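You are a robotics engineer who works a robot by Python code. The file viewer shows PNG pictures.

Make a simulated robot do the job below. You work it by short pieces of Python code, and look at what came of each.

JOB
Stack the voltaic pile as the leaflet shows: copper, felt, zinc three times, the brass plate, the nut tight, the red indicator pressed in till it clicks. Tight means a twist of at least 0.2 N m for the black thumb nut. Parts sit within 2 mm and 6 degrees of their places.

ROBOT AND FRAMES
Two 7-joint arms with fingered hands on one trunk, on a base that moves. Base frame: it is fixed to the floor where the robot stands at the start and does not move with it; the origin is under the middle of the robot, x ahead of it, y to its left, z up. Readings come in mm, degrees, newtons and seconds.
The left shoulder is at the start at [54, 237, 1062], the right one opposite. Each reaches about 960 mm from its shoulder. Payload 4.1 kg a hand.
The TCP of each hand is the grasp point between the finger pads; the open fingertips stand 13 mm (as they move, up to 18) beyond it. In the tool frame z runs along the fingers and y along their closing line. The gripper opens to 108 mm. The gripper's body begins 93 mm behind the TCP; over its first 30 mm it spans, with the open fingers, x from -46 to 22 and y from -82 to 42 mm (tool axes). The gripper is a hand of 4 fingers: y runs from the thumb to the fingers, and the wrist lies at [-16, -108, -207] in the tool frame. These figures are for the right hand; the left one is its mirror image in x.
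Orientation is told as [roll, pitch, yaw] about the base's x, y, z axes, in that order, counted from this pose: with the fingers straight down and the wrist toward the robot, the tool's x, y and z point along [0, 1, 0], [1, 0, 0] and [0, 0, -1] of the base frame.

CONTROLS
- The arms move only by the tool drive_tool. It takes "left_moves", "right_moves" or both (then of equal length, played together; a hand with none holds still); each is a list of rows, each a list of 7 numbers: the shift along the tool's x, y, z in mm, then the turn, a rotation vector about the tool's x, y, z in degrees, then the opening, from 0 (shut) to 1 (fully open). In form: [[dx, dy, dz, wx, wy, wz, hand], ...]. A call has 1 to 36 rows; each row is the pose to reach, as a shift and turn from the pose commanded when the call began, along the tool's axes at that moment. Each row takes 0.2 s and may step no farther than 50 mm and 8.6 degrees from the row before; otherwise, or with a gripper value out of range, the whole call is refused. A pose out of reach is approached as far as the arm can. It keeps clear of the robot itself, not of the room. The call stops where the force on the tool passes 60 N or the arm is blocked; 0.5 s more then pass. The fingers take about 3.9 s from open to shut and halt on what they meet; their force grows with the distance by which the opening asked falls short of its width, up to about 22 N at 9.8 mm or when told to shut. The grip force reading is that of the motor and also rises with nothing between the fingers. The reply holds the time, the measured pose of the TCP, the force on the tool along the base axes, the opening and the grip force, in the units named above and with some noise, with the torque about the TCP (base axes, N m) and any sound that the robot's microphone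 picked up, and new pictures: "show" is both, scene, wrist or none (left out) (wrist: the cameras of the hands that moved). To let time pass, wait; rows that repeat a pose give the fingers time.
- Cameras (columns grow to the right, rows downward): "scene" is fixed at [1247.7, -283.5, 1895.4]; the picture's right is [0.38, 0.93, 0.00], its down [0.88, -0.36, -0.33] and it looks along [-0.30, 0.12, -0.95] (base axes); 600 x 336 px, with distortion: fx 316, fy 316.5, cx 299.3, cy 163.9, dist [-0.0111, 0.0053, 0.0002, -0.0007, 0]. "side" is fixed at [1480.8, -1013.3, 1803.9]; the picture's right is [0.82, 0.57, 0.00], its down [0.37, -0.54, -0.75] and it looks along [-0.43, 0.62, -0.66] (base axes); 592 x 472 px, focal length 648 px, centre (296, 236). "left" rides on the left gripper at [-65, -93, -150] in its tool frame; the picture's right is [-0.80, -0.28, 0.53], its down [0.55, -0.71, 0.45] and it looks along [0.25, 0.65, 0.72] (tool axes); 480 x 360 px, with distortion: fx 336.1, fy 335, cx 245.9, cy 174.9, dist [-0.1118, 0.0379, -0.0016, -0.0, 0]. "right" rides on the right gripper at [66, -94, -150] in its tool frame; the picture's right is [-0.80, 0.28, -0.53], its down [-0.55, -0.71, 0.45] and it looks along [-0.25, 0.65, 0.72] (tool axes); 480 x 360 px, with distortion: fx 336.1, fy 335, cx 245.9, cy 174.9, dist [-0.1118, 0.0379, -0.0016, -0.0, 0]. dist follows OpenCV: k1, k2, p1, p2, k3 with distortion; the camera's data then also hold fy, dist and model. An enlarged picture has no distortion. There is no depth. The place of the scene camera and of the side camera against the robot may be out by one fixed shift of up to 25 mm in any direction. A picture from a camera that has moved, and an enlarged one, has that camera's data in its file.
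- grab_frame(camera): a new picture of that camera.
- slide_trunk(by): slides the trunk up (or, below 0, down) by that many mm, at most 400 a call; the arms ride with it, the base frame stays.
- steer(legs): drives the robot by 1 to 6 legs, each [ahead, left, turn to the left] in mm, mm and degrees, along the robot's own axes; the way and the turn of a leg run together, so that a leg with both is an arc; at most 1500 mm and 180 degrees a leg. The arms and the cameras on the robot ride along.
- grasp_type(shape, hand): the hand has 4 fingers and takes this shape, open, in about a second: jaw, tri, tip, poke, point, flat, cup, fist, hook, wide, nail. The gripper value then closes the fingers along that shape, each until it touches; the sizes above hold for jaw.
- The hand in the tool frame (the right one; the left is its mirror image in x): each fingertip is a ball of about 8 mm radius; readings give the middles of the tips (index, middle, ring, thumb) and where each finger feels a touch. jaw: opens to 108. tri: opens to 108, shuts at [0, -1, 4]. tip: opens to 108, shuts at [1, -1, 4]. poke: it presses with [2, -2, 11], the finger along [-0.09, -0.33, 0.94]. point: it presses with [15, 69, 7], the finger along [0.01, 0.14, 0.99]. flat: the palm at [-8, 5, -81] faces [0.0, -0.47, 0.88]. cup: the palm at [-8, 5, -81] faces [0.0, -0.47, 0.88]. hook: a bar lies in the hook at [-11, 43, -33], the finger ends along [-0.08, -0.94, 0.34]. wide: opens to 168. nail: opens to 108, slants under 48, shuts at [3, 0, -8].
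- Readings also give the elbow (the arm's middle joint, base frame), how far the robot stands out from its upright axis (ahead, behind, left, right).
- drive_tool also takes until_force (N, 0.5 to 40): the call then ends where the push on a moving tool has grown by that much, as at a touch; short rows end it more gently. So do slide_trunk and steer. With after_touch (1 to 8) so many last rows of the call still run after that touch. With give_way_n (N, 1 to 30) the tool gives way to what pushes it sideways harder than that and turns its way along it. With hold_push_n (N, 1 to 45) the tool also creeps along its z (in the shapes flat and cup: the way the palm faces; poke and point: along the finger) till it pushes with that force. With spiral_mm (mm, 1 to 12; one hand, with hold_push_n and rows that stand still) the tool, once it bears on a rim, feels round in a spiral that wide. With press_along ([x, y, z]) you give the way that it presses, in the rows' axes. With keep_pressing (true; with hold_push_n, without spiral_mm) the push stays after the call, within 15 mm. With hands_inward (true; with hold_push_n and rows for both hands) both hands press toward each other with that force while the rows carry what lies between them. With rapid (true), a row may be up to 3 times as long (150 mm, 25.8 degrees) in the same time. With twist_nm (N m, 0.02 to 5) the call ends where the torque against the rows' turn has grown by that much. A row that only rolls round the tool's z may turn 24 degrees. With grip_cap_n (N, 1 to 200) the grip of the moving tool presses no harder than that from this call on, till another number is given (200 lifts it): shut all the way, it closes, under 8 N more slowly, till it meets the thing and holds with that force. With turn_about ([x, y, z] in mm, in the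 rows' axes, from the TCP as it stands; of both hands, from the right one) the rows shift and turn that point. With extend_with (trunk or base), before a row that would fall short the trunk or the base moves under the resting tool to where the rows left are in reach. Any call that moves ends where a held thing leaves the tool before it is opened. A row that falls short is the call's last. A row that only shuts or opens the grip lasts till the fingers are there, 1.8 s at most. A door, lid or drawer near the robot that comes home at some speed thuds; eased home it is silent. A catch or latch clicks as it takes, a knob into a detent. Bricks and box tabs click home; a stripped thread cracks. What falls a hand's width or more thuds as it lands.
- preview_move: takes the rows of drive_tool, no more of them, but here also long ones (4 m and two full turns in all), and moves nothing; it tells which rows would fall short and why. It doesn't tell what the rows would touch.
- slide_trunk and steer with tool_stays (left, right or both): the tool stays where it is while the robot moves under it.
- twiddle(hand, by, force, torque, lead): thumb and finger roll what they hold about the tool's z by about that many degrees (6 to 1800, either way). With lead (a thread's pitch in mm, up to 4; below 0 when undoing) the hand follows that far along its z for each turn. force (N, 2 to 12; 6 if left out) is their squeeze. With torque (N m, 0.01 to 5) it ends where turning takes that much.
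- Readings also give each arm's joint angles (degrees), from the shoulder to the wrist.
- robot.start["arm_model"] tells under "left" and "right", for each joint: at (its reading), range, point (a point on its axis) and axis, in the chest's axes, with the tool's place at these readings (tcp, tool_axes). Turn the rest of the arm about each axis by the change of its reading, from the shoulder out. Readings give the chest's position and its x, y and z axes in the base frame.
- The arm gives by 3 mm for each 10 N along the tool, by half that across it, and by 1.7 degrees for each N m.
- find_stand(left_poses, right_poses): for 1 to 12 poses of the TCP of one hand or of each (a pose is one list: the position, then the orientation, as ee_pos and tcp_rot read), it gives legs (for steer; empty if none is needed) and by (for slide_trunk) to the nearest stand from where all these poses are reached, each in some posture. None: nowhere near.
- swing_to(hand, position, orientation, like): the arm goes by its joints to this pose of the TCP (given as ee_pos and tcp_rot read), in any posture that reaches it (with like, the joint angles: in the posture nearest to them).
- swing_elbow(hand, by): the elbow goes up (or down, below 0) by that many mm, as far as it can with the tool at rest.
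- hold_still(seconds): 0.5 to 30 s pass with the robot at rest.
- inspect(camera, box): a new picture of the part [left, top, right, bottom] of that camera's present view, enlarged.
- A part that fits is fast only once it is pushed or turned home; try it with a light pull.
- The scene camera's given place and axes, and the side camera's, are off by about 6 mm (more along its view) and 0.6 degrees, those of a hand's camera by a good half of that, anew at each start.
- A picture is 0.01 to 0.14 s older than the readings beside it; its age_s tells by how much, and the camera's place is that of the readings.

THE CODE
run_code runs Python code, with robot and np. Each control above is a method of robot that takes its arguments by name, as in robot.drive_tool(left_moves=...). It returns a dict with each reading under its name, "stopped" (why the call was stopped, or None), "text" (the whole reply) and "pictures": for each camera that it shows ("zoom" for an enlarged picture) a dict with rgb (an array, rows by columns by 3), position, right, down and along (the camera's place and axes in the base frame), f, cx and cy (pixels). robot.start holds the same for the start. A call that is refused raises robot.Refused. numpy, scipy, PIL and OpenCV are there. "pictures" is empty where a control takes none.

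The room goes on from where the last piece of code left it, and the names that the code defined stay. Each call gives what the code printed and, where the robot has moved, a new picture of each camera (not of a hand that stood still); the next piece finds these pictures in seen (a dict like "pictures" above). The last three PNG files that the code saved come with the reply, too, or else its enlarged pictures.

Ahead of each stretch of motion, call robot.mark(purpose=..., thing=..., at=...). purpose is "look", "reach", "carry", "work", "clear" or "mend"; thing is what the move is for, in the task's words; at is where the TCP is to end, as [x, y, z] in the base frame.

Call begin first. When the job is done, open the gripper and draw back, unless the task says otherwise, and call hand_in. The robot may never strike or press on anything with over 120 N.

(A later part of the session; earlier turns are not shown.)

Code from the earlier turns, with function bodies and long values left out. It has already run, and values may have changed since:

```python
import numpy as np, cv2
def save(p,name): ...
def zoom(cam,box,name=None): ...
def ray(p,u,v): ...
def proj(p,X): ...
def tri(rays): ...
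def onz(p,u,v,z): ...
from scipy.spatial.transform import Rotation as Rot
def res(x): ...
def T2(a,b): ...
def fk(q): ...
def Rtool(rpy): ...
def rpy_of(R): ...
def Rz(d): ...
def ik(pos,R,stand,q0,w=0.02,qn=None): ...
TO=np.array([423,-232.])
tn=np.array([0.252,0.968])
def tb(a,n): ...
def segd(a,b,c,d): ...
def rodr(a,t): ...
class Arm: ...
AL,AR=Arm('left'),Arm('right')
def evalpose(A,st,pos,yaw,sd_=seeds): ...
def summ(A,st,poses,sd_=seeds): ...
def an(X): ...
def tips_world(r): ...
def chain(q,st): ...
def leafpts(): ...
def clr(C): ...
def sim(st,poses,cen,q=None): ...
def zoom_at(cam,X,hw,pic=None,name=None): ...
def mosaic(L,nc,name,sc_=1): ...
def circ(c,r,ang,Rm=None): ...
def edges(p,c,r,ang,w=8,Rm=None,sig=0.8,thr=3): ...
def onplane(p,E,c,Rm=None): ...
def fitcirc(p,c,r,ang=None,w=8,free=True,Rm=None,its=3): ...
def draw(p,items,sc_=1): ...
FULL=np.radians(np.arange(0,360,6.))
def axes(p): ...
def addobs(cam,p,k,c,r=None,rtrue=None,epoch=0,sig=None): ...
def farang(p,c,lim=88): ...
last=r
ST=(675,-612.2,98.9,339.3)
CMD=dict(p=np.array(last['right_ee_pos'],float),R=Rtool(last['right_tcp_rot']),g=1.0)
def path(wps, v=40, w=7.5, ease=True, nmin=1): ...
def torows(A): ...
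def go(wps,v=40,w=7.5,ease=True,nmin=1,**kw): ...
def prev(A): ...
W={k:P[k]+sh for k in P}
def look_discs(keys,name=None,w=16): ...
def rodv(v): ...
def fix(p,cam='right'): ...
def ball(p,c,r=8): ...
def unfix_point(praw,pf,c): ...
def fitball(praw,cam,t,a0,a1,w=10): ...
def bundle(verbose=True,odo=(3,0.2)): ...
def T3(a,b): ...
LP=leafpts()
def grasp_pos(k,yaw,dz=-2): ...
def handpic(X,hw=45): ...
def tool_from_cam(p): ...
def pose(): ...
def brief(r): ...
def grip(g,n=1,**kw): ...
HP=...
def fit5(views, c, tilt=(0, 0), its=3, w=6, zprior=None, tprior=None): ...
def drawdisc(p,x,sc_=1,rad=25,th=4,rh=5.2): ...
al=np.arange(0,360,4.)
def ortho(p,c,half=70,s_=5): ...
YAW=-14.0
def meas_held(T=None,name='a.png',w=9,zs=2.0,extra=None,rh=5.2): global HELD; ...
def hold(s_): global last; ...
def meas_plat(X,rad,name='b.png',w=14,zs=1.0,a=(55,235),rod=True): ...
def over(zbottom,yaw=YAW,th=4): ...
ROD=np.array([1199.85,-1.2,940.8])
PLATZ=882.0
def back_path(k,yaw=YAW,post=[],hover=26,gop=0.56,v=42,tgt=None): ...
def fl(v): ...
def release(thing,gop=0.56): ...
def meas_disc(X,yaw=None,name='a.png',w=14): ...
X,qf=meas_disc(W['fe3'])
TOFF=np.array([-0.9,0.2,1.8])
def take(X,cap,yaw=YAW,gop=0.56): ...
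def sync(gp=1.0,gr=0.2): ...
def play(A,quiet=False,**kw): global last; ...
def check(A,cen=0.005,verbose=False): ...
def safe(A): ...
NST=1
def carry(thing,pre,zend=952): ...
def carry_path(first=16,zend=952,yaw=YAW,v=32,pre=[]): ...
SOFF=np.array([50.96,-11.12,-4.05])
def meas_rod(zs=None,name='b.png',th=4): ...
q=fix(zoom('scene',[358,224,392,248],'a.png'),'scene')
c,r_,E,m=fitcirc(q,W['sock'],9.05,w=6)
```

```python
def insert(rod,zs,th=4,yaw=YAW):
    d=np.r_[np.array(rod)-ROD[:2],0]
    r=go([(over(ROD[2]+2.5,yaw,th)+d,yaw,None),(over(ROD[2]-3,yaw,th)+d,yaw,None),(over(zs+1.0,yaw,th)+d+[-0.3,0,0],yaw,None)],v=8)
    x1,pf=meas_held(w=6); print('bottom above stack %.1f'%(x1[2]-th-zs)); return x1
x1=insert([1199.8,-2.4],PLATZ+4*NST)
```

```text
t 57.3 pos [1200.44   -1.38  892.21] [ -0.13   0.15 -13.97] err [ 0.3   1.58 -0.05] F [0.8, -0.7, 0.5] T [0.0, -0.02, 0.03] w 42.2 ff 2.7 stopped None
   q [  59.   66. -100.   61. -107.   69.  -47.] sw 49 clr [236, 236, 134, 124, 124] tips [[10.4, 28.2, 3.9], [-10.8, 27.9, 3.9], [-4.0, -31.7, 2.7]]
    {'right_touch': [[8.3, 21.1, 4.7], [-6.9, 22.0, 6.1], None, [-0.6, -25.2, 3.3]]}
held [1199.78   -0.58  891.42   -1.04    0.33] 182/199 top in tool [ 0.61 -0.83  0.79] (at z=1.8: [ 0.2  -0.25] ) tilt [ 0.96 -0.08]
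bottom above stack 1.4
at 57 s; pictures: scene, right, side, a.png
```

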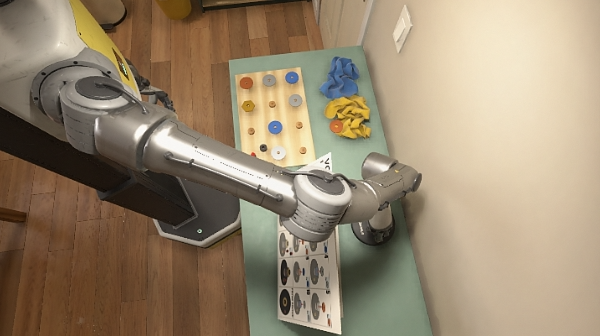

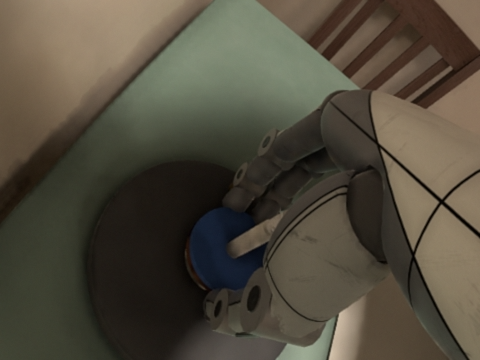

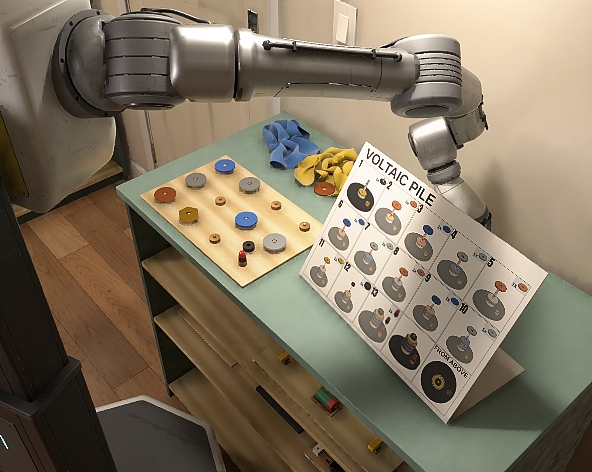

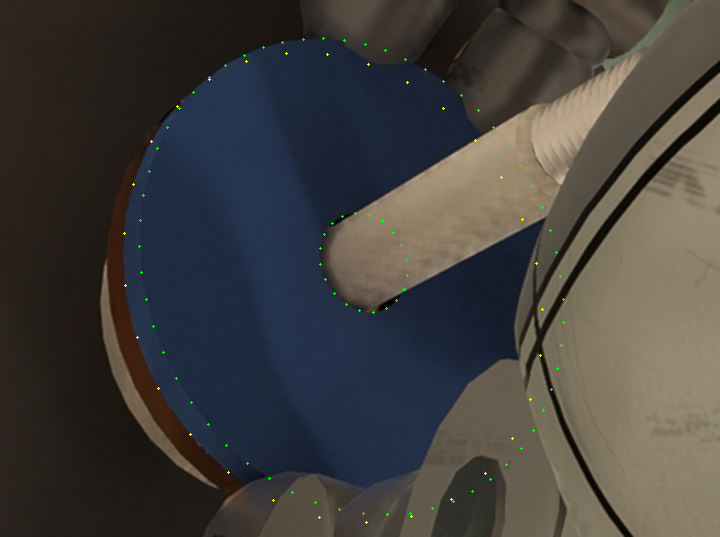

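```python
r=release('felt disc'); NST=2
A,g=back_path('zn3',post=[([915,8,940],-10,None),([876,-100,922],-13,None)]); safe(A)
robot.mark(purpose='reach',thing='zinc disc',at=fl(g))
r=play(A)
X,qf=meas_disc(W['zn3'],name='b.png')
assert qf>0.85 and np.linalg.norm(X-W['zn3'])<2.5
x1,pf=take(X,4)
```

```text
rows 16 hand-leaf 31 arm-axis-leaf 102 wall 31 end sw 72 e 0.2
t 63.0 pos [ 864.48 -197.05  897.91] [ -0.28  -0.23 -13.85] err [-1.63 -1.22 -1.64] F [1.1, 0.1, 0.3] T [0.0, -0.03, -0.03] w 61.0 ff 0.0 stopped None
   q [  64.   44. -103.  102. -108.   92.   12.] sw 71 clr [185, 171, 126, 236, 120] tips [[10.8, 37.8, 5.1], [-8.9, 38.1, 4.0], [-4.2, -37.7, 2.6]]
disc [ 864.85 -197.47  872.17] 171/171 vs map [-1.25 -0.73  0.42] top in tool [-0.2   0.35 25.74]
t 64.3 pos [ 865.35 -196.93  873.66] [  0.23   0.11 -13.77] err [ 0.48 -0.38 -0.31] F [0.3, -0.1, -0.2] T [0.01, -0.02, 0.02] w 61.0 ff 0.1 stopped None
   q [  62.   42. -103.   99. -110.   90.   12.] sw 71 clr [172, 156, 114, 230, 113] tips [[10.8, 37.8, 5.1], [-8.9, 38.1, 4.0], [-4.2, -37.7, 2.6]]
before closing [-0.65 -0.36  1.49]
t 65.6 pos [ 865.32 -196.85  873.66] [  0.22   0.11 -13.78] err [-0.04  0.07 -0.  ] F [-0.2, -0.6, -0.3] T [0.01, 0.01, 0.02] w 43.9 ff 4.2 stopped None
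   q [  62.   42. -103.   99. -110.   90.   12.] sw 71 clr [172, 156, 114, 230, 113] tips [[10.6, 30.1, 4.5], [-9.9, 30.4, 3.8], [-1.8, -29.9, 2.5]]
    {'right_mean force': [-0.36, -0.06, -0.13], 'right_touch': [[7.8, 24.1, 3.9], [-7.0, 23.6, 4.7], None, [-1.3, -22.4, 2.7]]}
held [ 866.06 -196.91  872.06   -0.47    0.77] 232/235 top in tool [0.12 0.73 1.6 ] (at z=1.8: [0.04 0.85] ) tilt [0.87 0.52]
at 66 s; pictures: scene, right, side, b.png, a.png
```

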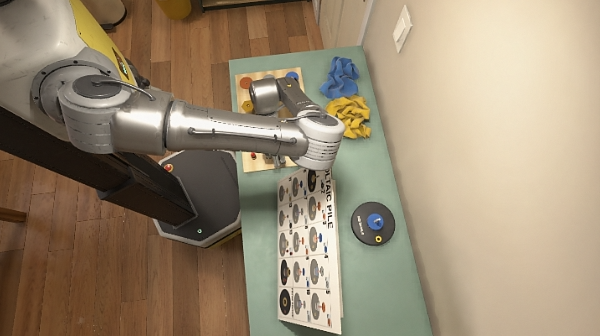

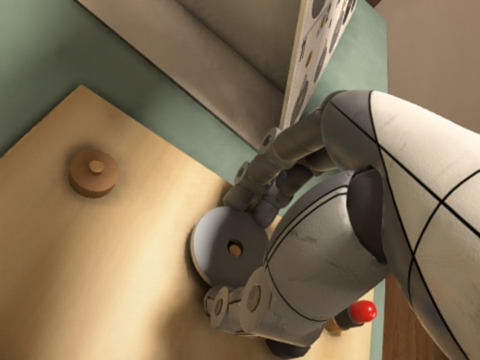

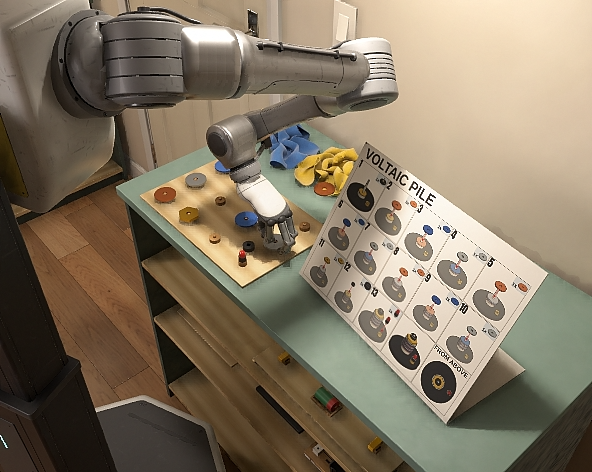

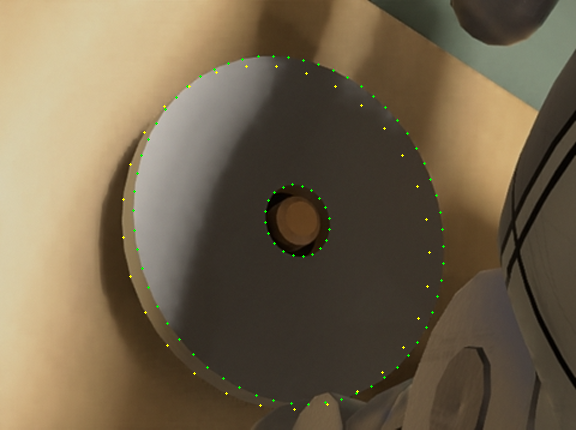

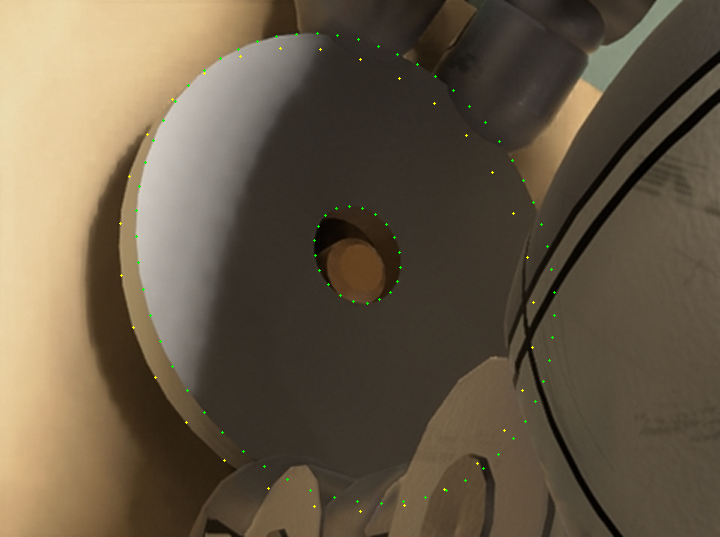

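```python
TOFF=np.array([-0.5,0.3,1.8])
def carry(thing,pre,zend=952):
    A=carry_path(pre=pre,zend=zend); safe(A)
    robot.mark(purpose='carry',thing=thing,at=fl(over(PLATZ+4*NST)))
    r=play(A); assert not r['stopped']
    x1,pf=meas_held()
    return meas_rod(),x1
(a_,b_,qa,nb),x1=carry('zinc disc',[([876,-100,915],-13,None)])
```

```text
rows 19 hand-leaf 32 arm-axis-leaf 101 wall 32 end sw 51 e 0.1
t 69.9 pos [1199.03    1.16  953.37] [ -0.32  -0.   -13.81] err [-0.08  2.3   1.37] F [-0.3, -0.1, -1.4] T [0.02, 0.02, 0.03] w 43.3 ff 4.3 stopped None
   q [  64.   72. -100.   68. -106.   74.  -47.] sw 52 clr [279, 279, 175, 135, 130] tips [[9.7, 28.8, 4.6], [-9.2, 29.1, 3.9], [-1.8, -29.9, 2.5]]
    {'right_touch': [[7.8, 23.2, 3.4], [-6.8, 23.2, 4.2], None, [-0.8, -23.4, 2.0]]}
held [1199.46    1.4   951.74   -1.74    1.38] 205/208 top in tool [0.34 0.36 1.63] (at z=1.8: [0.27 0.46] ) tilt [1.7  0.92]
 rod by socket [1199.73   -2.28] 37 38  by tip [1199.7    -2.56] 27 27  held hole [1199.46    1.4 ] map [1199.85   -1.2 ]
at 70 s; pictures: scene, right, side, a.png, b.png
```

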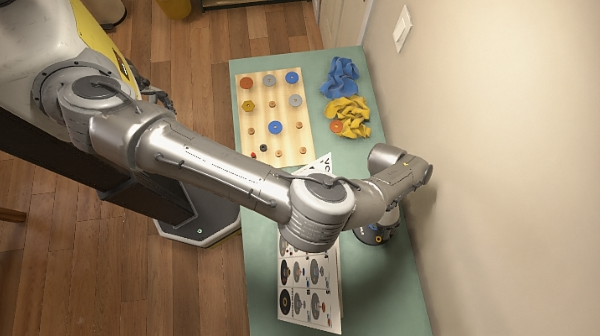

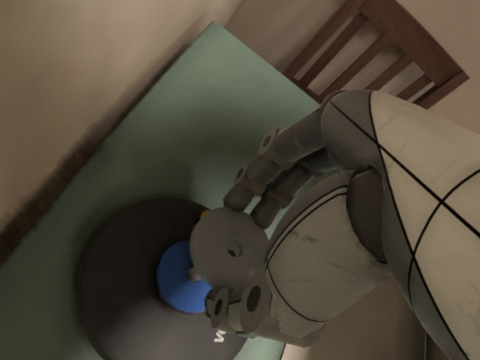

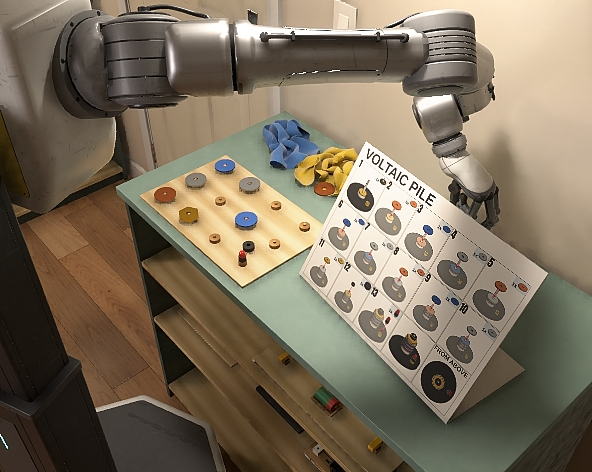

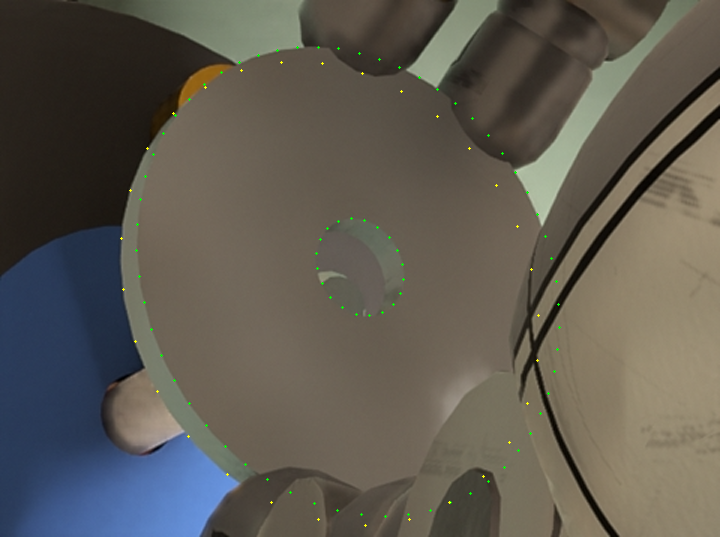

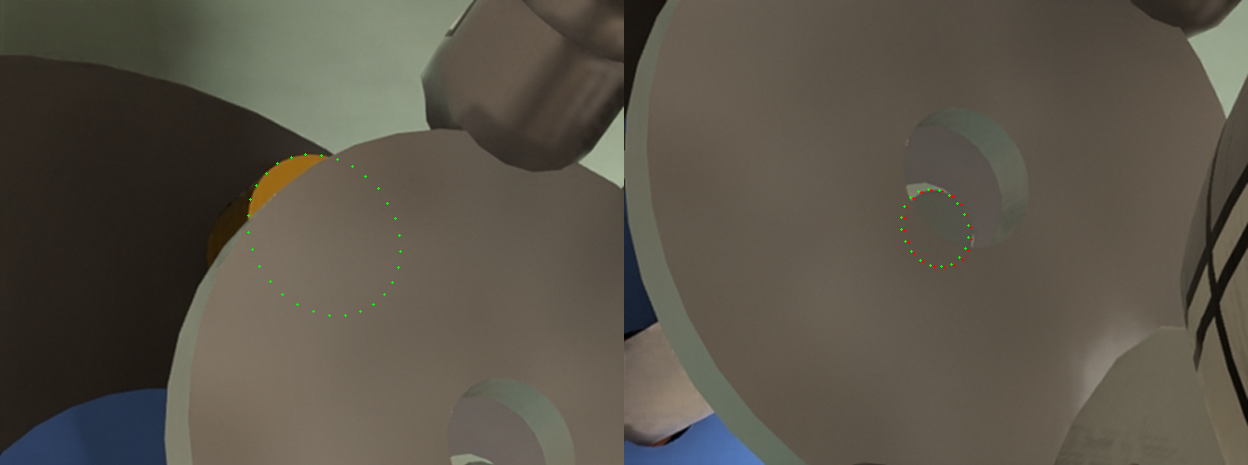

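```python
ROD=np.array([1199.75,-2.2,940.8])
x1=insert([1199.7,-2.45],PLATZ+4*NST)
```

```text
t 72.4 pos [1200.06   -2.33  896.02] [  0.16   0.06 -14.22] err [ 1.1   0.36 -0.6 ] F [-0.7, 0.7, -0.1] T [0.01, 0.01, -0.02] w 43.1 ff 3.8 stopped None
   q [  60.   66. -102.   62. -106.   69.  -46.] sw 48 clr [242, 242, 138, 122, 122] tips [[9.7, 28.8, 4.6], [-9.1, 28.1, 4.2], [-3.3, -29.7, 3.1]]
    {'right_touch': [[8.5, 22.9, 3.3], [-7.3, 22.6, 4.4], None, [-0.7, -23.6, 3.1]]}
held [1199.37   -0.44  896.28    1.16    1.34] 185/207 top in tool [ 1.66 -1.14 -0.25] (at z=1.8: [0.84 0.04] ) tilt [-0.63  1.53]
bottom above stack 2.3
at 72 s; pictures: scene, right, side, a.png
```

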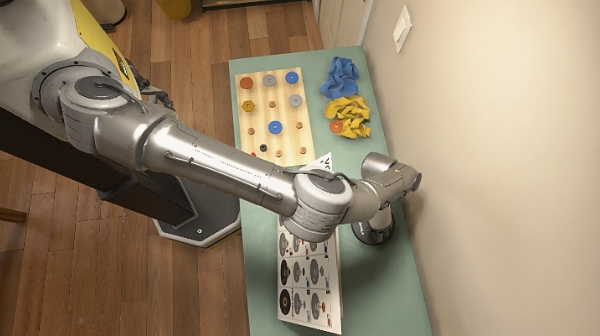

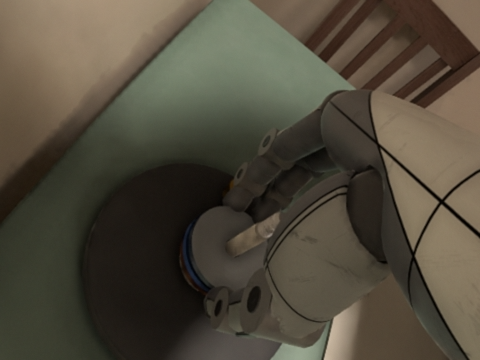

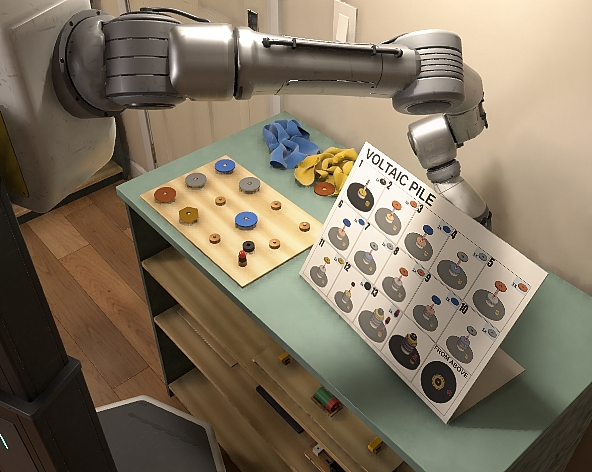

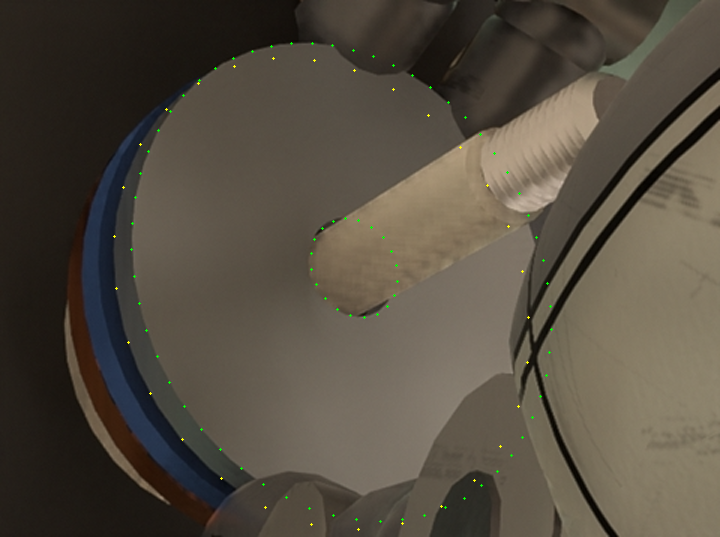

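```python
r=release('zinc disc'); NST=3
def fetch(k,thing,post,cap,yaw=YAW):
    A,g=back_path(k,yaw=yaw,post=[([912,8,940],-10,None)]+post); safe(A)
    robot.mark(purpose='reach',thing=thing,at=fl(g))
    r=play(A); assert not r['stopped']
    X,qf=meas_disc(W[k],name='b.png')
    assert qf>0.85 and np.linalg.norm(X-W[k])<2.8
    return take(X,cap,yaw)
x1,pf=fetch('cu1','copper disc',[([640,-160,920],-14,None)],4)
zoom('scene',[352,208,396,240],'c.png');
```

```text
rows 21 hand-leaf 28 arm-axis-leaf 101 wall 35 end sw 88 e 0.1
t 80.1 pos [ 561.69 -210.1   896.17] [ -0.14  -0.12 -13.99] err [-1.55 -2.05 -3.39] F [-0.6, -0.7, -0.2] T [0.0, -0.02, -0.02] w 60.2 ff 0.1 stopped None
   q [ 69.   2. -95.  64. -97. 101.  12.] sw 88 clr [294, 278, 278, 531, 413] tips [[10.1, 37.0, 3.2], [-9.0, 37.3, 4.7], [-4.2, -38.7, 2.6]]
disc [ 562.54 -208.21  871.07] 170/171 vs map [-0.88  0.4  -0.68] top in tool [ 2.1   0.31 25.09]
t 81.2 pos [ 562.73 -205.95  874.58] [ -0.16  -0.11 -14.06] err [0.37 1.7  1.7 ] F [0.4, -0.1, -1.1] T [0.0, 0.01, -0.01] w 60.2 ff 0.1 stopped None
   q [ 68.   0. -97.  60. -98.  99.  10.] sw 88 clr [294, 277, 277, 525, 408] tips [[10.1, 37.0, 3.2], [-9.0, 37.3, 4.7], [-4.2, -38.7, 2.6]]
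before closing [-2.23  0.35  3.51]
Traceback (most recent call last):
  File "code57", line 10, in <module>
    x1,pf=fetch('cu1','copper disc',[([640,-160,920],-14,None)],4)
          ~~~~~^^^^^^^^^^^^^^^^^^^^^^^^^^^^^^^^^^^^^^^^^^^^^^^^^^^
  File "code57", line 9, in fetch
    return take(X,cap,yaw)
  File "code50", line 7, in take
    assert abs(T[2]-TOFF[2])<1.1 and np.linalg.norm((T-TOFF)[:2])<1.8 and not r['stopped']
           ^^^^^^^^^^^^^^^^^^^^^^^^^^^^^^^^^^^^^^^^^^^^^^^^^^^^^^^^^^^^^^^^^^^^^^^^^^^^^^^
AssertionError
at 81 s; pictures: scene, right, side, b.png
```

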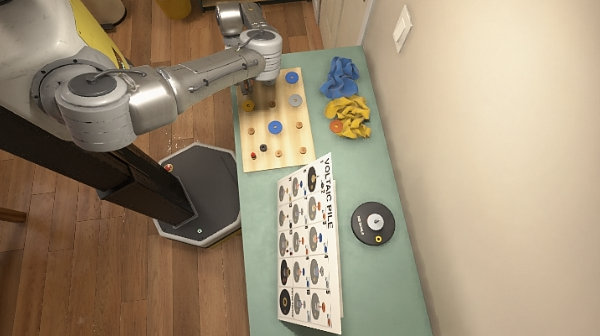

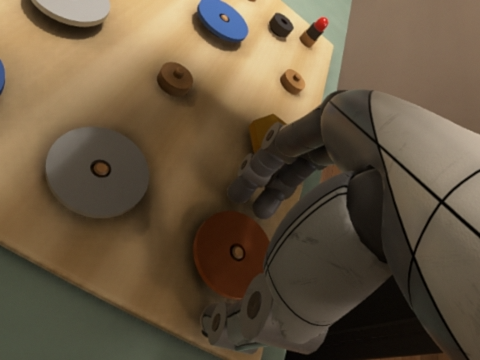

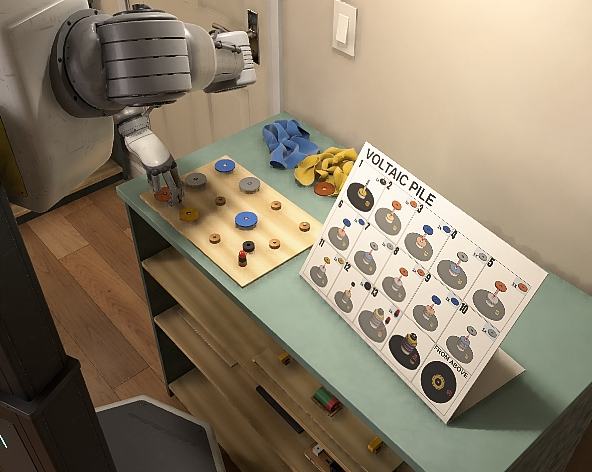

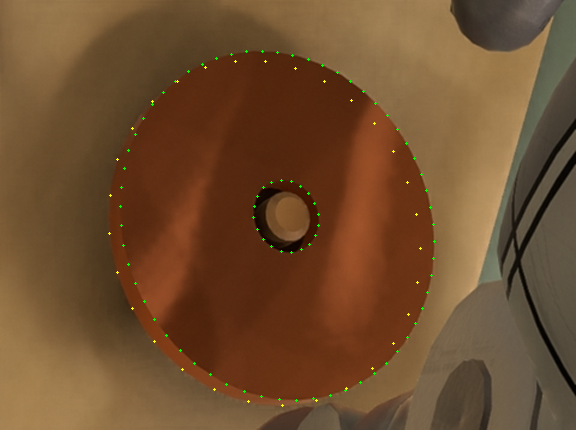

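```python
def meas_between(T):
    t,R=pose(); yaw=rpy_of(R)[2]; X=t+R@T; pf=fix(handpic(X,66))
    L=[(25,0,yaw+np.arange(-44,80,1.5)),(25,-4,yaw+np.arange(90,172,1.5)),(5.2,0,al)]
    x,n,N=fit5([(pf,L)],X,w=11,its=4,zprior=(X[2],0.05),tprior=0.02)
    x,n,N=fit5([(pf,L)],x[:3],w=4,its=3,zprior=(X[2],1),tprior=0.03); T=R.T@(x[:3]-t); print('between fingers',T,n,N); assert n/N>0.85
    return x[:3],T
def close_on(X,cap,yaw=YAW,gop=0.56):
    t,R=pose(); X,T=meas_between(R.T@(X-t)); g=X-Rtool([0,0,yaw])@TOFF
    assert np.linalg.norm(T-TOFF)<4
    if abs(T[2]-TOFF[2])>0.7 or np.linalg.norm((T-TOFF)[:2])>1.1:
        r=play([np.r_[g,0,0,yaw,gop-0.04],np.r_[g,0,0,yaw,0.38]],grip_cap_n=cap); T=TOFF
    else: r=grip(0.38,grip_cap_n=cap)
    return meas_held(np.r_[-0.3,0.2,T[2]])
def take(X,cap,yaw=YAW,gop=0.56):
    r=go([(X-Rtool([0,0,yaw])@TOFF,yaw,gop)],v=14); assert not r['stopped']
    return close_on(X,cap,yaw,gop)
x1,pf=close_on(np.array([562.54,-208.21,871.07]),4)
zoom('scene',[352,208,396,240],'c.png');
```

```text
between fingers [-2.77  0.04  3.42] 231 231
t 82.7 pos [ 562.   -206.87  874.18] [ -0.01  -0.1  -14.  ] err [0.06 1.23 1.22] F [0.8, -0.4, 0.0] T [-0.02, -0.02, 0.03] w 44.6 ff 4.1 stopped None
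   q [ 68.   0. -97.  60. -98.  99.  10.] sw 88 clr [294, 277, 277, 525, 407] tips [[8.6, 29.2, 3.9], [-9.1, 29.9, 4.3], [-2.6, -30.2, 3.4]]
    {'right_touch': [[8.0, 23.1, 4.1], [-6.5, 25.2, 3.2], None, [-1.9, -24.0, 3.3]]}
held [ 562.47 -207.55  872.36    0.22   -0.23] 236/236 top in tool [-0.55  0.62  1.82] (at z=1.8: [-0.54  0.61] ) tilt [-0.28 -0.06]
at 83 s; pictures: scene, right, side, a.png, c.png
```

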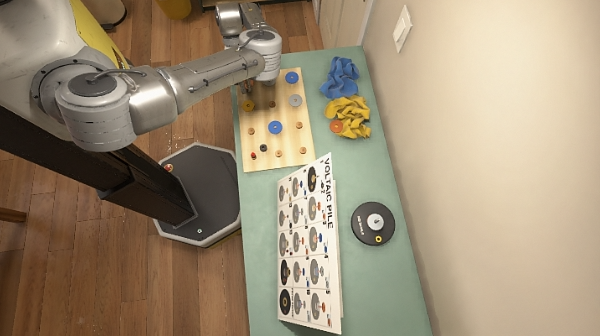

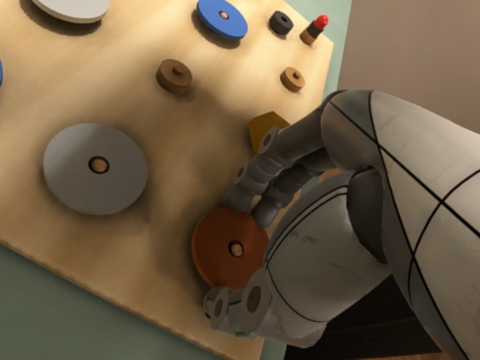

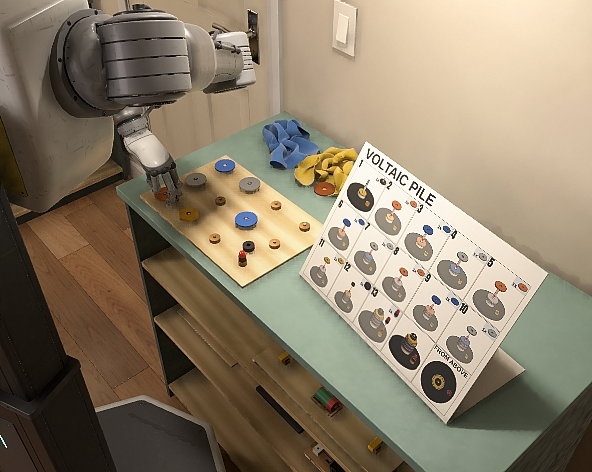

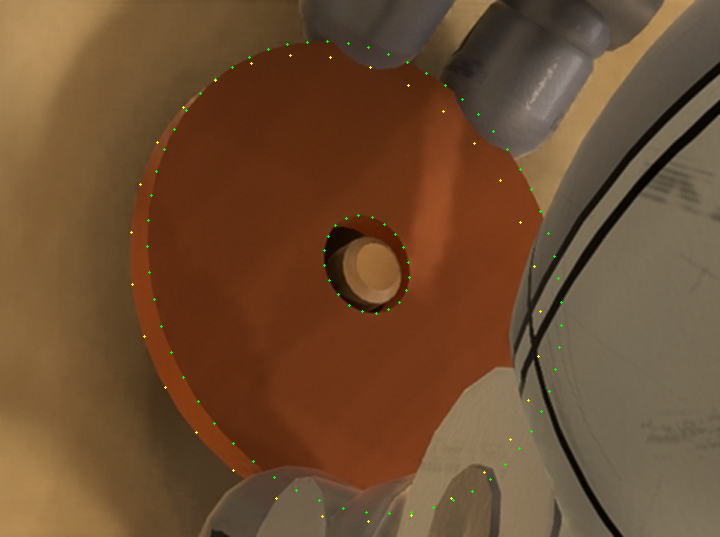

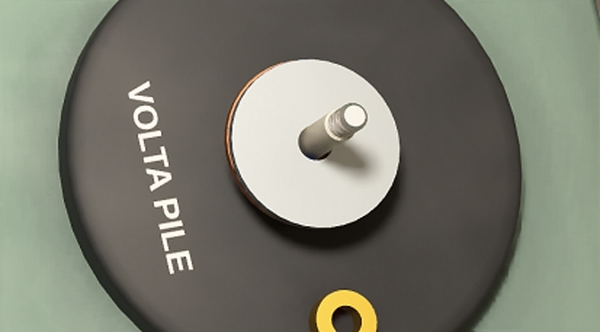

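```python
def deliver(thing,pre):
    (a_,b_,qa,nb),x1=carry(thing,pre)
    assert qa>0.75 and np.linalg.norm(a_-b_)<1 and np.linalg.norm(a_-ROD[:2])<2.5 and np.linalg.norm(x1[3:])<5
    return insert((a_+b_)/2,PLATZ+4*NST)
x1=deliver('copper disc',[([630,-168,914],-14,None)])
```

```text
rows 26 hand-leaf 31 arm-axis-leaf 100 wall 32 end sw 50 e 0.1
t 89.1 pos [1200.54   -0.64  952.7 ] [  0.2   -0.02 -14.12] err [1.26 0.88 0.7 ] F [-0.7, -0.6, -1.0] T [-0.03, 0.01, 0.02] w 44.1 ff 3.9 stopped None
   q [  65.   72. -102.   69. -106.   73.  -46.] sw 51 clr [282, 282, 175, 132, 127] tips [[9.4, 29.8, 3.9], [-8.9, 28.8, 4.1], [-2.8, -31.0, 3.8]]
    {'right_touch': [[7.8, 23.2, 4.5], [-6.4, 23.1, 3.3], None, [-0.6, -24.1, 3.5]]}
held [1200.52   -1.15  950.32    1.52   -0.59] 218/218 top in tool [-0.51  0.1   2.38] (at z=1.8: [-0.27 -0.23] ) tilt [-1.42 -0.18]
 rod by socket [1200.94   -1.95] 44 45  by tip [1200.91   -2.26] 40 40  held hole [1200.52   -1.15] map [1199.75   -2.2 ]
t 91.4 pos [1199.33   -2.59  902.53] [  0.18   0.04 -14.15] err [-1.32 -1.01  1.15] F [0.1, 2.0, -0.5] T [0.0, -0.03, 0.04] w 44.1 ff 4.4 stopped None
   q [  60.   67. -102.   63. -106.   69.  -46.] sw 48 clr [246, 246, 141, 121, 121] tips [[9.4, 29.8, 3.9], [-8.9, 28.8, 4.1], [-2.8, -31.0, 3.8]]
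    {'right_touch': [[7.8, 23.3, 4.1], [-7.1, 22.4, 3.8], None, [-0.8, -24.4, 3.9]]}
held [1199.28   -2.16  900.25    0.73   -1.2 ] 192/210 top in tool [ 0.4  -0.16  2.28] (at z=1.8: [ 0.6  -0.43] ) tilt [-0.82 -1.02]
bottom above stack 2.3
at 91 s; pictures: scene, right, side, b.png, a.png
```

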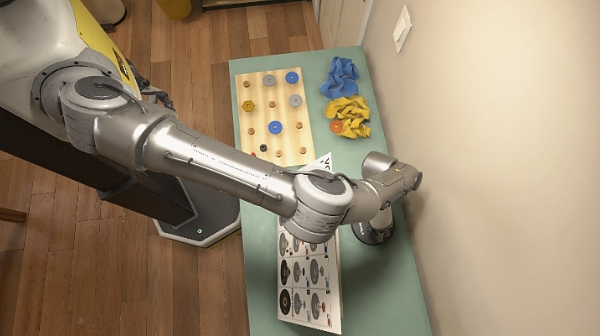

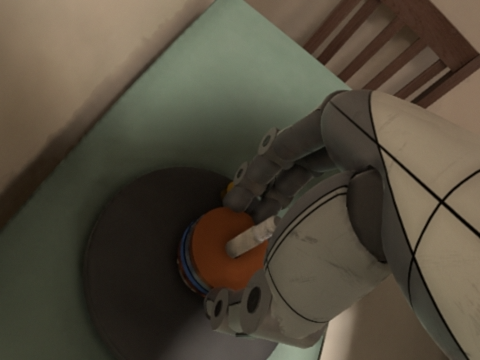

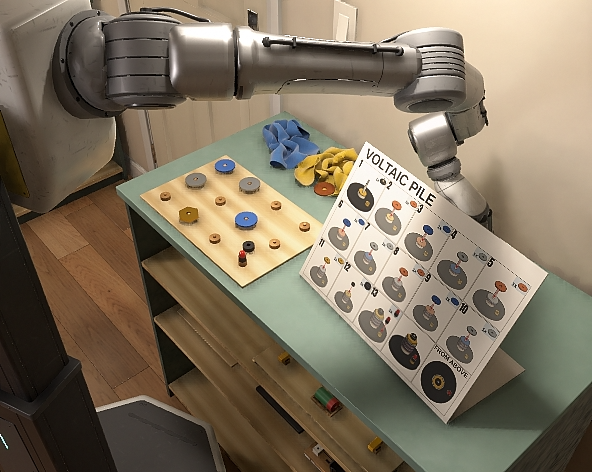

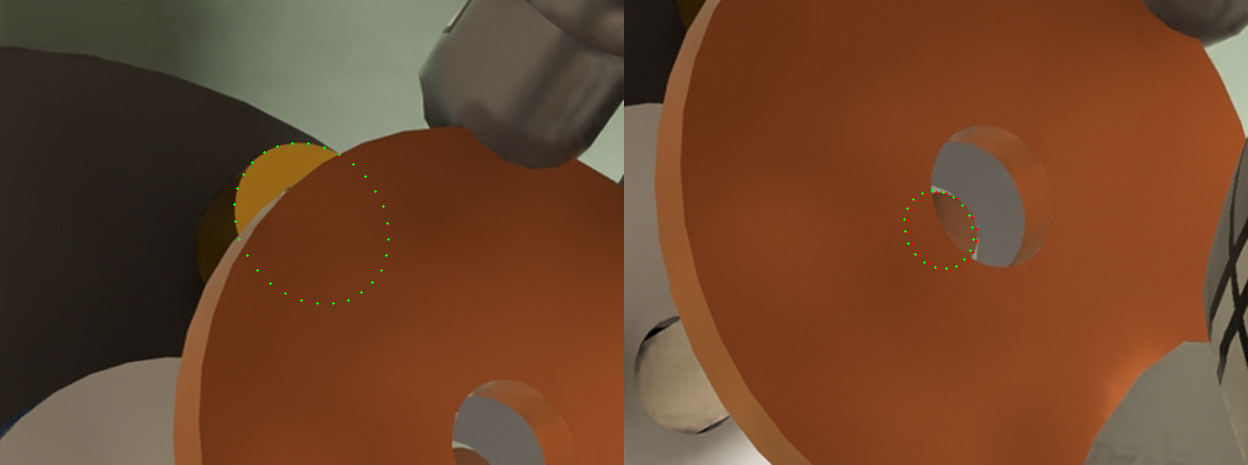

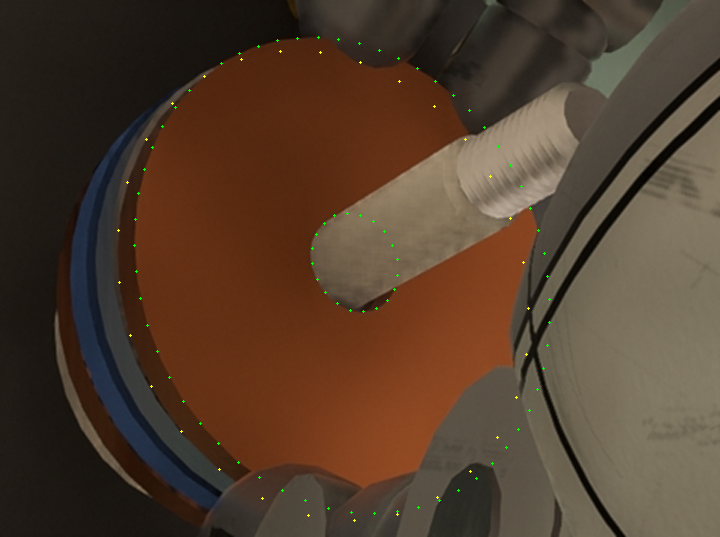

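```python
def insert(rod,zs,th=4,yaw=YAW):
    d=np.r_[np.array(rod)-ROD[:2],0]
    r=go([(over(ROD[2]+2.5,yaw,th)+d,yaw,None),(over(ROD[2]-3,yaw,th)+d+[0,0.15,0],yaw,None),(over(zs+0.4,yaw,th)+d+[0,0.35,0],yaw,None)],v=8)
    x1,pf=meas_held(w=6); print('bottom above stack %.1f'%(x1[2]-th-zs)); return x1
r=release('copper disc'); NST=4
x1,pf=fetch('fe2','felt disc',[([805,-125,920],-14,None)],2.5)
assert np.linalg.norm(x1[3:])<4 and 0.4<HELD[2]<3 and sum(t is not None for t in last['right_touch'])==3
x1=deliver('felt disc',[([805,-125,914],-14,None)])
```

```text
rows 17 hand-leaf 30 arm-axis-leaf 101 wall 33 end sw 78 e 0.1
t 97.5 pos [ 773.2  -171.48  898.72] [ -0.21  -0.23 -13.86] err [ 1.68  1.1  -0.83] F [0.0, 0.1, -0.3] T [-0.02, 0.03, 0.01] w 60.1 ff 0.1 stopped None
   q [  66.   32.  -99.   91. -103.   95.   11.] sw 78 clr [178, 163, 159, 327, 208] tips [[8.8, 37.3, 4.2], [-8.8, 39.3, 3.4], [-4.0, -38.7, 3.0]]
disc [ 771.12 -172.85  871.25] 171/171 vs map [-0.57  0.28 -0.5 ] top in tool [-1.73 -1.8  27.47]
t 98.7 pos [ 769.22 -173.98  873.37] [ -0.18  -0.22 -13.85] err [-1.74 -1.68  0.32] F [-0.4, -0.3, 0.1] T [-0.02, 0.03, 0.04] w 60.1 ff 0.2 stopped None
   q [  64.   30. -100.   87. -104.   94.   10.] sw 78 clr [167, 150, 148, 326, 206] tips [[8.8, 37.3, 4.2], [-8.8, 39.3, 3.4], [-4.0, -38.7, 3.0]]
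between fingers [1.26 0.62 1.56] 230 231
t 100.2 pos [ 770.91 -173.32  873.  ] [ -0.22  -0.21 -13.88] err [ 0.95 -0.97 -0.62] F [-0.1, -0.4, 0.5] T [-0.02, -0.01, -0.03] w 44.3 ff 2.1 stopped None
   q [  65.   30. -100.   87. -104.   94.   10.] sw 78 clr [167, 151, 148, 324, 205] tips [[8.8, 29.6, 3.8], [-8.9, 30.4, 4.3], [-3.1, -29.8, 2.8]]
    {'right_touch': [[6.8, 24.1, 3.5], [-6.7, 24.7, 3.8], None, [-0.6, -23.7, 3.2]]}
held [ 771.49 -174.07  871.14    0.2    -0.04] 227/228 top in tool [-0.58  0.74  1.86] (at z=1.8: [-0.56  0.7 ] ) tilt [-0.42  0.22]
rows 20 hand-leaf 33 arm-axis-leaf 101 wall 32 end sw 51 e 0.1
t 105.4 pos [1198.48   -0.83  951.41] [  0.13   0.21 -14.01] err [-0.7   0.62 -0.59] F [-0.2, 0.5, 0.1] T [0.03, -0.02, 0.03] w 43.8 ff 2.4 stopped None
   q [  64.   72. -101.   69. -106.   74.  -46.] sw 51 clr [280, 280, 173, 131, 127] tips [[9.5, 29.0, 4.4], [-9.3, 29.0, 5.8], [-2.6, -32.5, 3.2]]
    {'right_touch': [[8.6, 22.7, 4.0], [-6.6, 22.5, 3.9], None, [-1.5, -24.1, 3.5]]}
held [1198.67   -1.42  949.24    1.71    1.06] 205/208 top in tool [-0.53  0.34  2.17] (at z=1.8: [-0.37  0.12] ) tilt [-1.28  1.23]
 rod by socket [1200.4    -1.33] 46 48  by tip [1200.28   -1.83] 48 48  held hole [1198.67   -1.42] map [1199.75   -2.2 ]
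t 107.4 pos [1200.62   -0.51  905.53] [  0.12   0.26 -14.09] err [0.48 0.13 0.96] F [-1.4, 0.5, 0.5] T [-0.01, 0.0, 0.01] w 43.8 ff 2.4 stopped None
   q [  60.   67. -100.   63. -106.   70.  -47.] sw 50 clr [246, 246, 143, 124, 124] tips [[9.5, 29.0, 4.4], [-9.3, 29.0, 5.8], [-2.6, -32.5, 3.2]]
    {'right_touch': [[8.2, 23.6, 3.7], [-7.3, 22.9, 3.2], None, [-1.1, -24.3, 3.7]]}
held [1199.96   -0.61  904.66    1.79    1.62] 195/206 top in tool [-0.26 -0.61  0.87] (at z=1.8: [-0.64 -0.08] ) tilt [-1.22  1.74]
bottom above stack 2.7
at 107 s; pictures: scene, right, side, b.png, a.png
```

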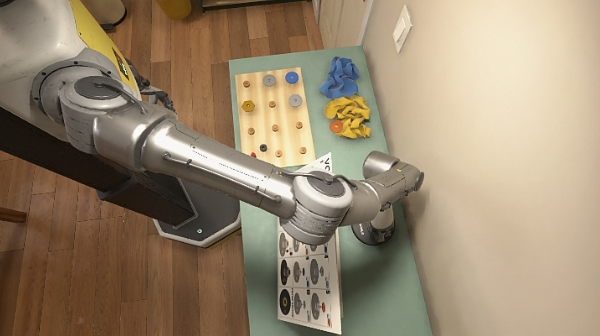

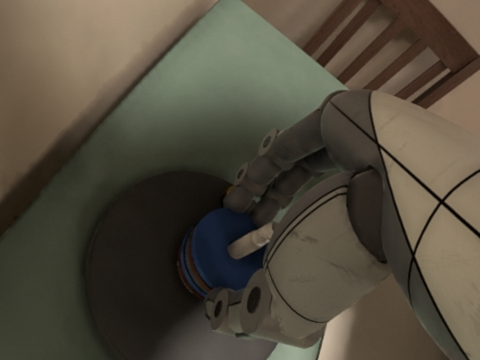

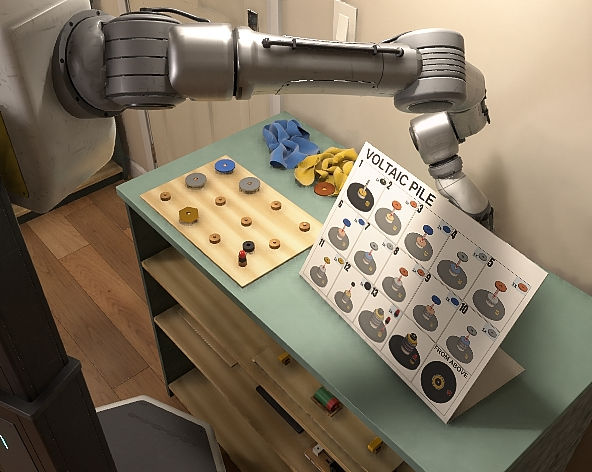

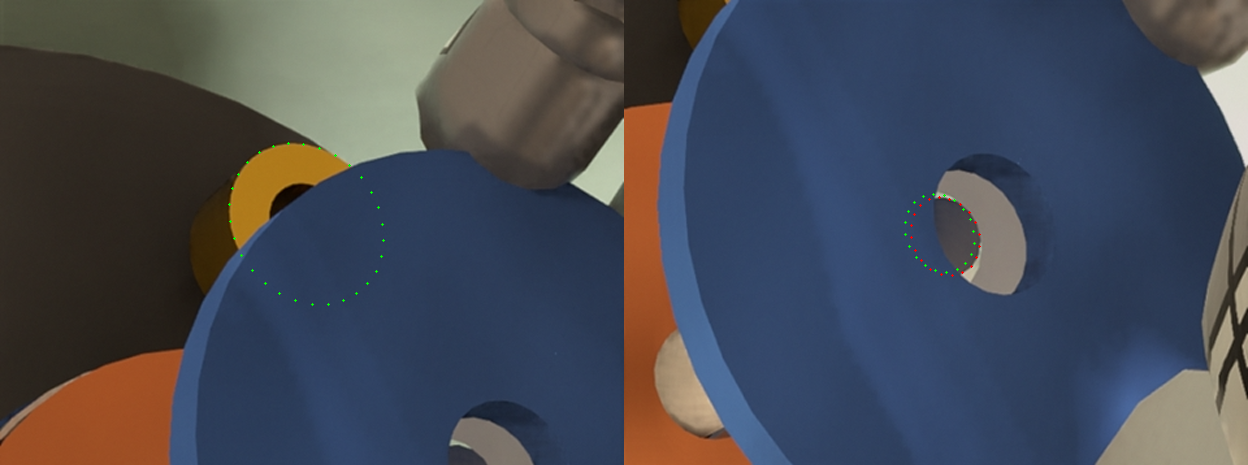

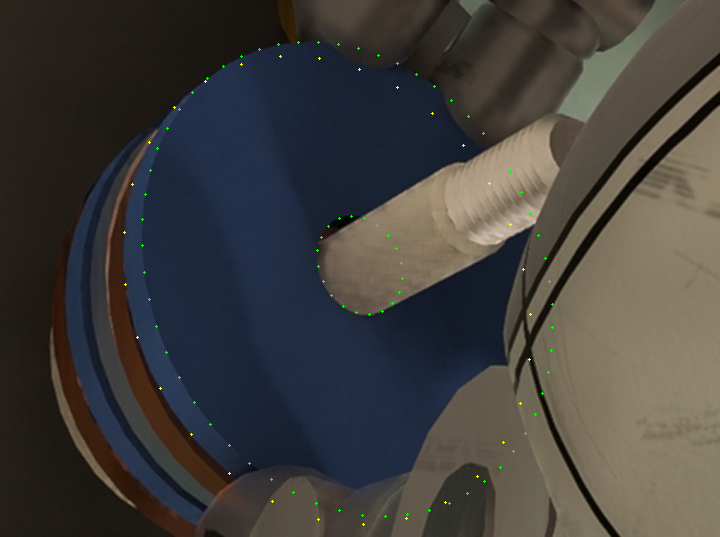

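```python
ROD=np.array([1200.1,-1.8,940.8])
r=release('felt disc'); NST=5
x1,pf=fetch('zn2','zinc disc',[([750,-50,920],-14,None)],4)
assert np.linalg.norm(x1[3:])<4 and 0.4<HELD[2]<3 and sum(t is not None for t in last['right_touch'])==3
sideview=fix(zoom('right',[0,0,480,360]))
x1=deliver('zinc disc',[([750,-50,914],-14,None)])
```

```text
rows 16 hand-leaf 32 arm-axis-leaf 101 wall 30 end sw 78 e 0.2
t 113.2 pos [698.86 -66.22 899.26] [ -0.01  -0.03 -13.77] err [-0.2   0.37 -0.31] F [0.0, -1.0, 0.3] T [-0.01, 0.04, -0.02] w 59.8 ff 0.1 stopped None
   q [  70.   20.  -96.   64. -101.   97.   -6.] sw 77 clr [218, 204, 204, 404, 300] tips [[9.6, 39.0, 4.8], [-9.0, 38.2, 4.1], [-4.1, -38.0, 2.7]]
disc [699.1  -67.05 872.4 ] 157/157 vs map [-0.13  0.09  0.63] top in tool [-0.75  0.42 26.86]
t 114.2 pos [699.83 -68.31 872.79] [ -0.01  -0.05 -13.75] err [ 0.9  -1.81 -1.4 ] F [-1.3, -0.1, 0.3] T [0.03, -0.03, -0.04] w 59.8 ff 0.0 stopped None
   q [  68.   18.  -97.   60. -102.   95.   -8.] sw 77 clr [212, 196, 196, 401, 298] tips [[9.6, 39.0, 4.8], [-9.0, 38.2, 4.1], [-4.1, -38.0, 2.7]]
between fingers [ 0.44 -0.98  2.01] 215 215
t 115.7 pos [698.38 -66.   873.65] [  0.01  -0.04 -13.71] err [-0.44  1.09  1.07] F [0.5, 0.3, 0.4] T [-0.02, 0.0, 0.0] w 44.9 ff 4.3 stopped None
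   q [  68.   18.  -97.   60. -102.   95.   -8.] sw 77 clr [213, 197, 197, 401, 298] tips [[9.5, 30.0, 3.5], [-9.6, 30.5, 4.3], [-2.2, -30.3, 2.8]]
    {'right_touch': [[7.7, 23.4, 3.5], [-7.6, 23.7, 3.8], None, [-0.2, -23.2, 2.8]]}
held [699.36 -65.98 872.24   0.59  -0.66] 209/219 top in tool [0.25 0.95 1.41] (at z=1.8: [0.09 1.18] ) tilt [-0.73 -0.46]
rows 20 hand-leaf 31 arm-axis-leaf 100 wall 32 end sw 51 e 0.1
t 120.9 pos [1197.99   -3.23  952.71] [ -0.03   0.14 -14.05] err [-1.13 -1.42  0.71] F [-0.6, 0.2, -0.3] T [-0.03, 0.0, 0.0] w 45.0 ff 4.0 stopped None
   q [  65.   72. -102.   70. -106.   73.  -46.] sw 51 clr [283, 283, 173, 129, 124] tips [[9.5, 30.0, 3.5], [-9.6, 30.5, 4.3], [-2.2, -30.3, 2.8]]
    {'right_touch': [[8.3, 24.3, 3.6], [-6.1, 23.6, 4.3], None, [-0.2, -23.5, 3.0]]}
held [1198.78   -2.94  951.7     0.71   -0.36] 212/216 top in tool [0.47 0.7  1.  ] (at z=1.8: [0.15 1.16] ) tilt [-0.81 -0.32]
 rod by socket [1201.09   -2.  ] 50 50  by tip [1207.83  -12.29] 3 3  held hole [1198.78   -2.94] map [1200.1   -1.8]
Traceback (most recent call last):
  File "code61", line 7, in <module>
    x1=deliver('zinc disc',[([750,-50,914],-14,None)])
  File "code59", line 4, in deliver
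    assert qa>0.75 and np.linalg.norm(a_-b_)<1 and np.linalg.norm(a_-ROD[:2])<2.5 and np.linalg.norm(x1[3:])<5
           ^^^^^^^^^^^^^^^^^^^^^^^^^^^^^^^^^^^^^^^^^^^^^^^^^^^^^^^^^^^^^^^^^^^^^^^^^^^^^^^^^^^^^^^^^^^^^^^^^^^
AssertionError
at 121 s; pictures: scene, right, side, a.png, b.png
```

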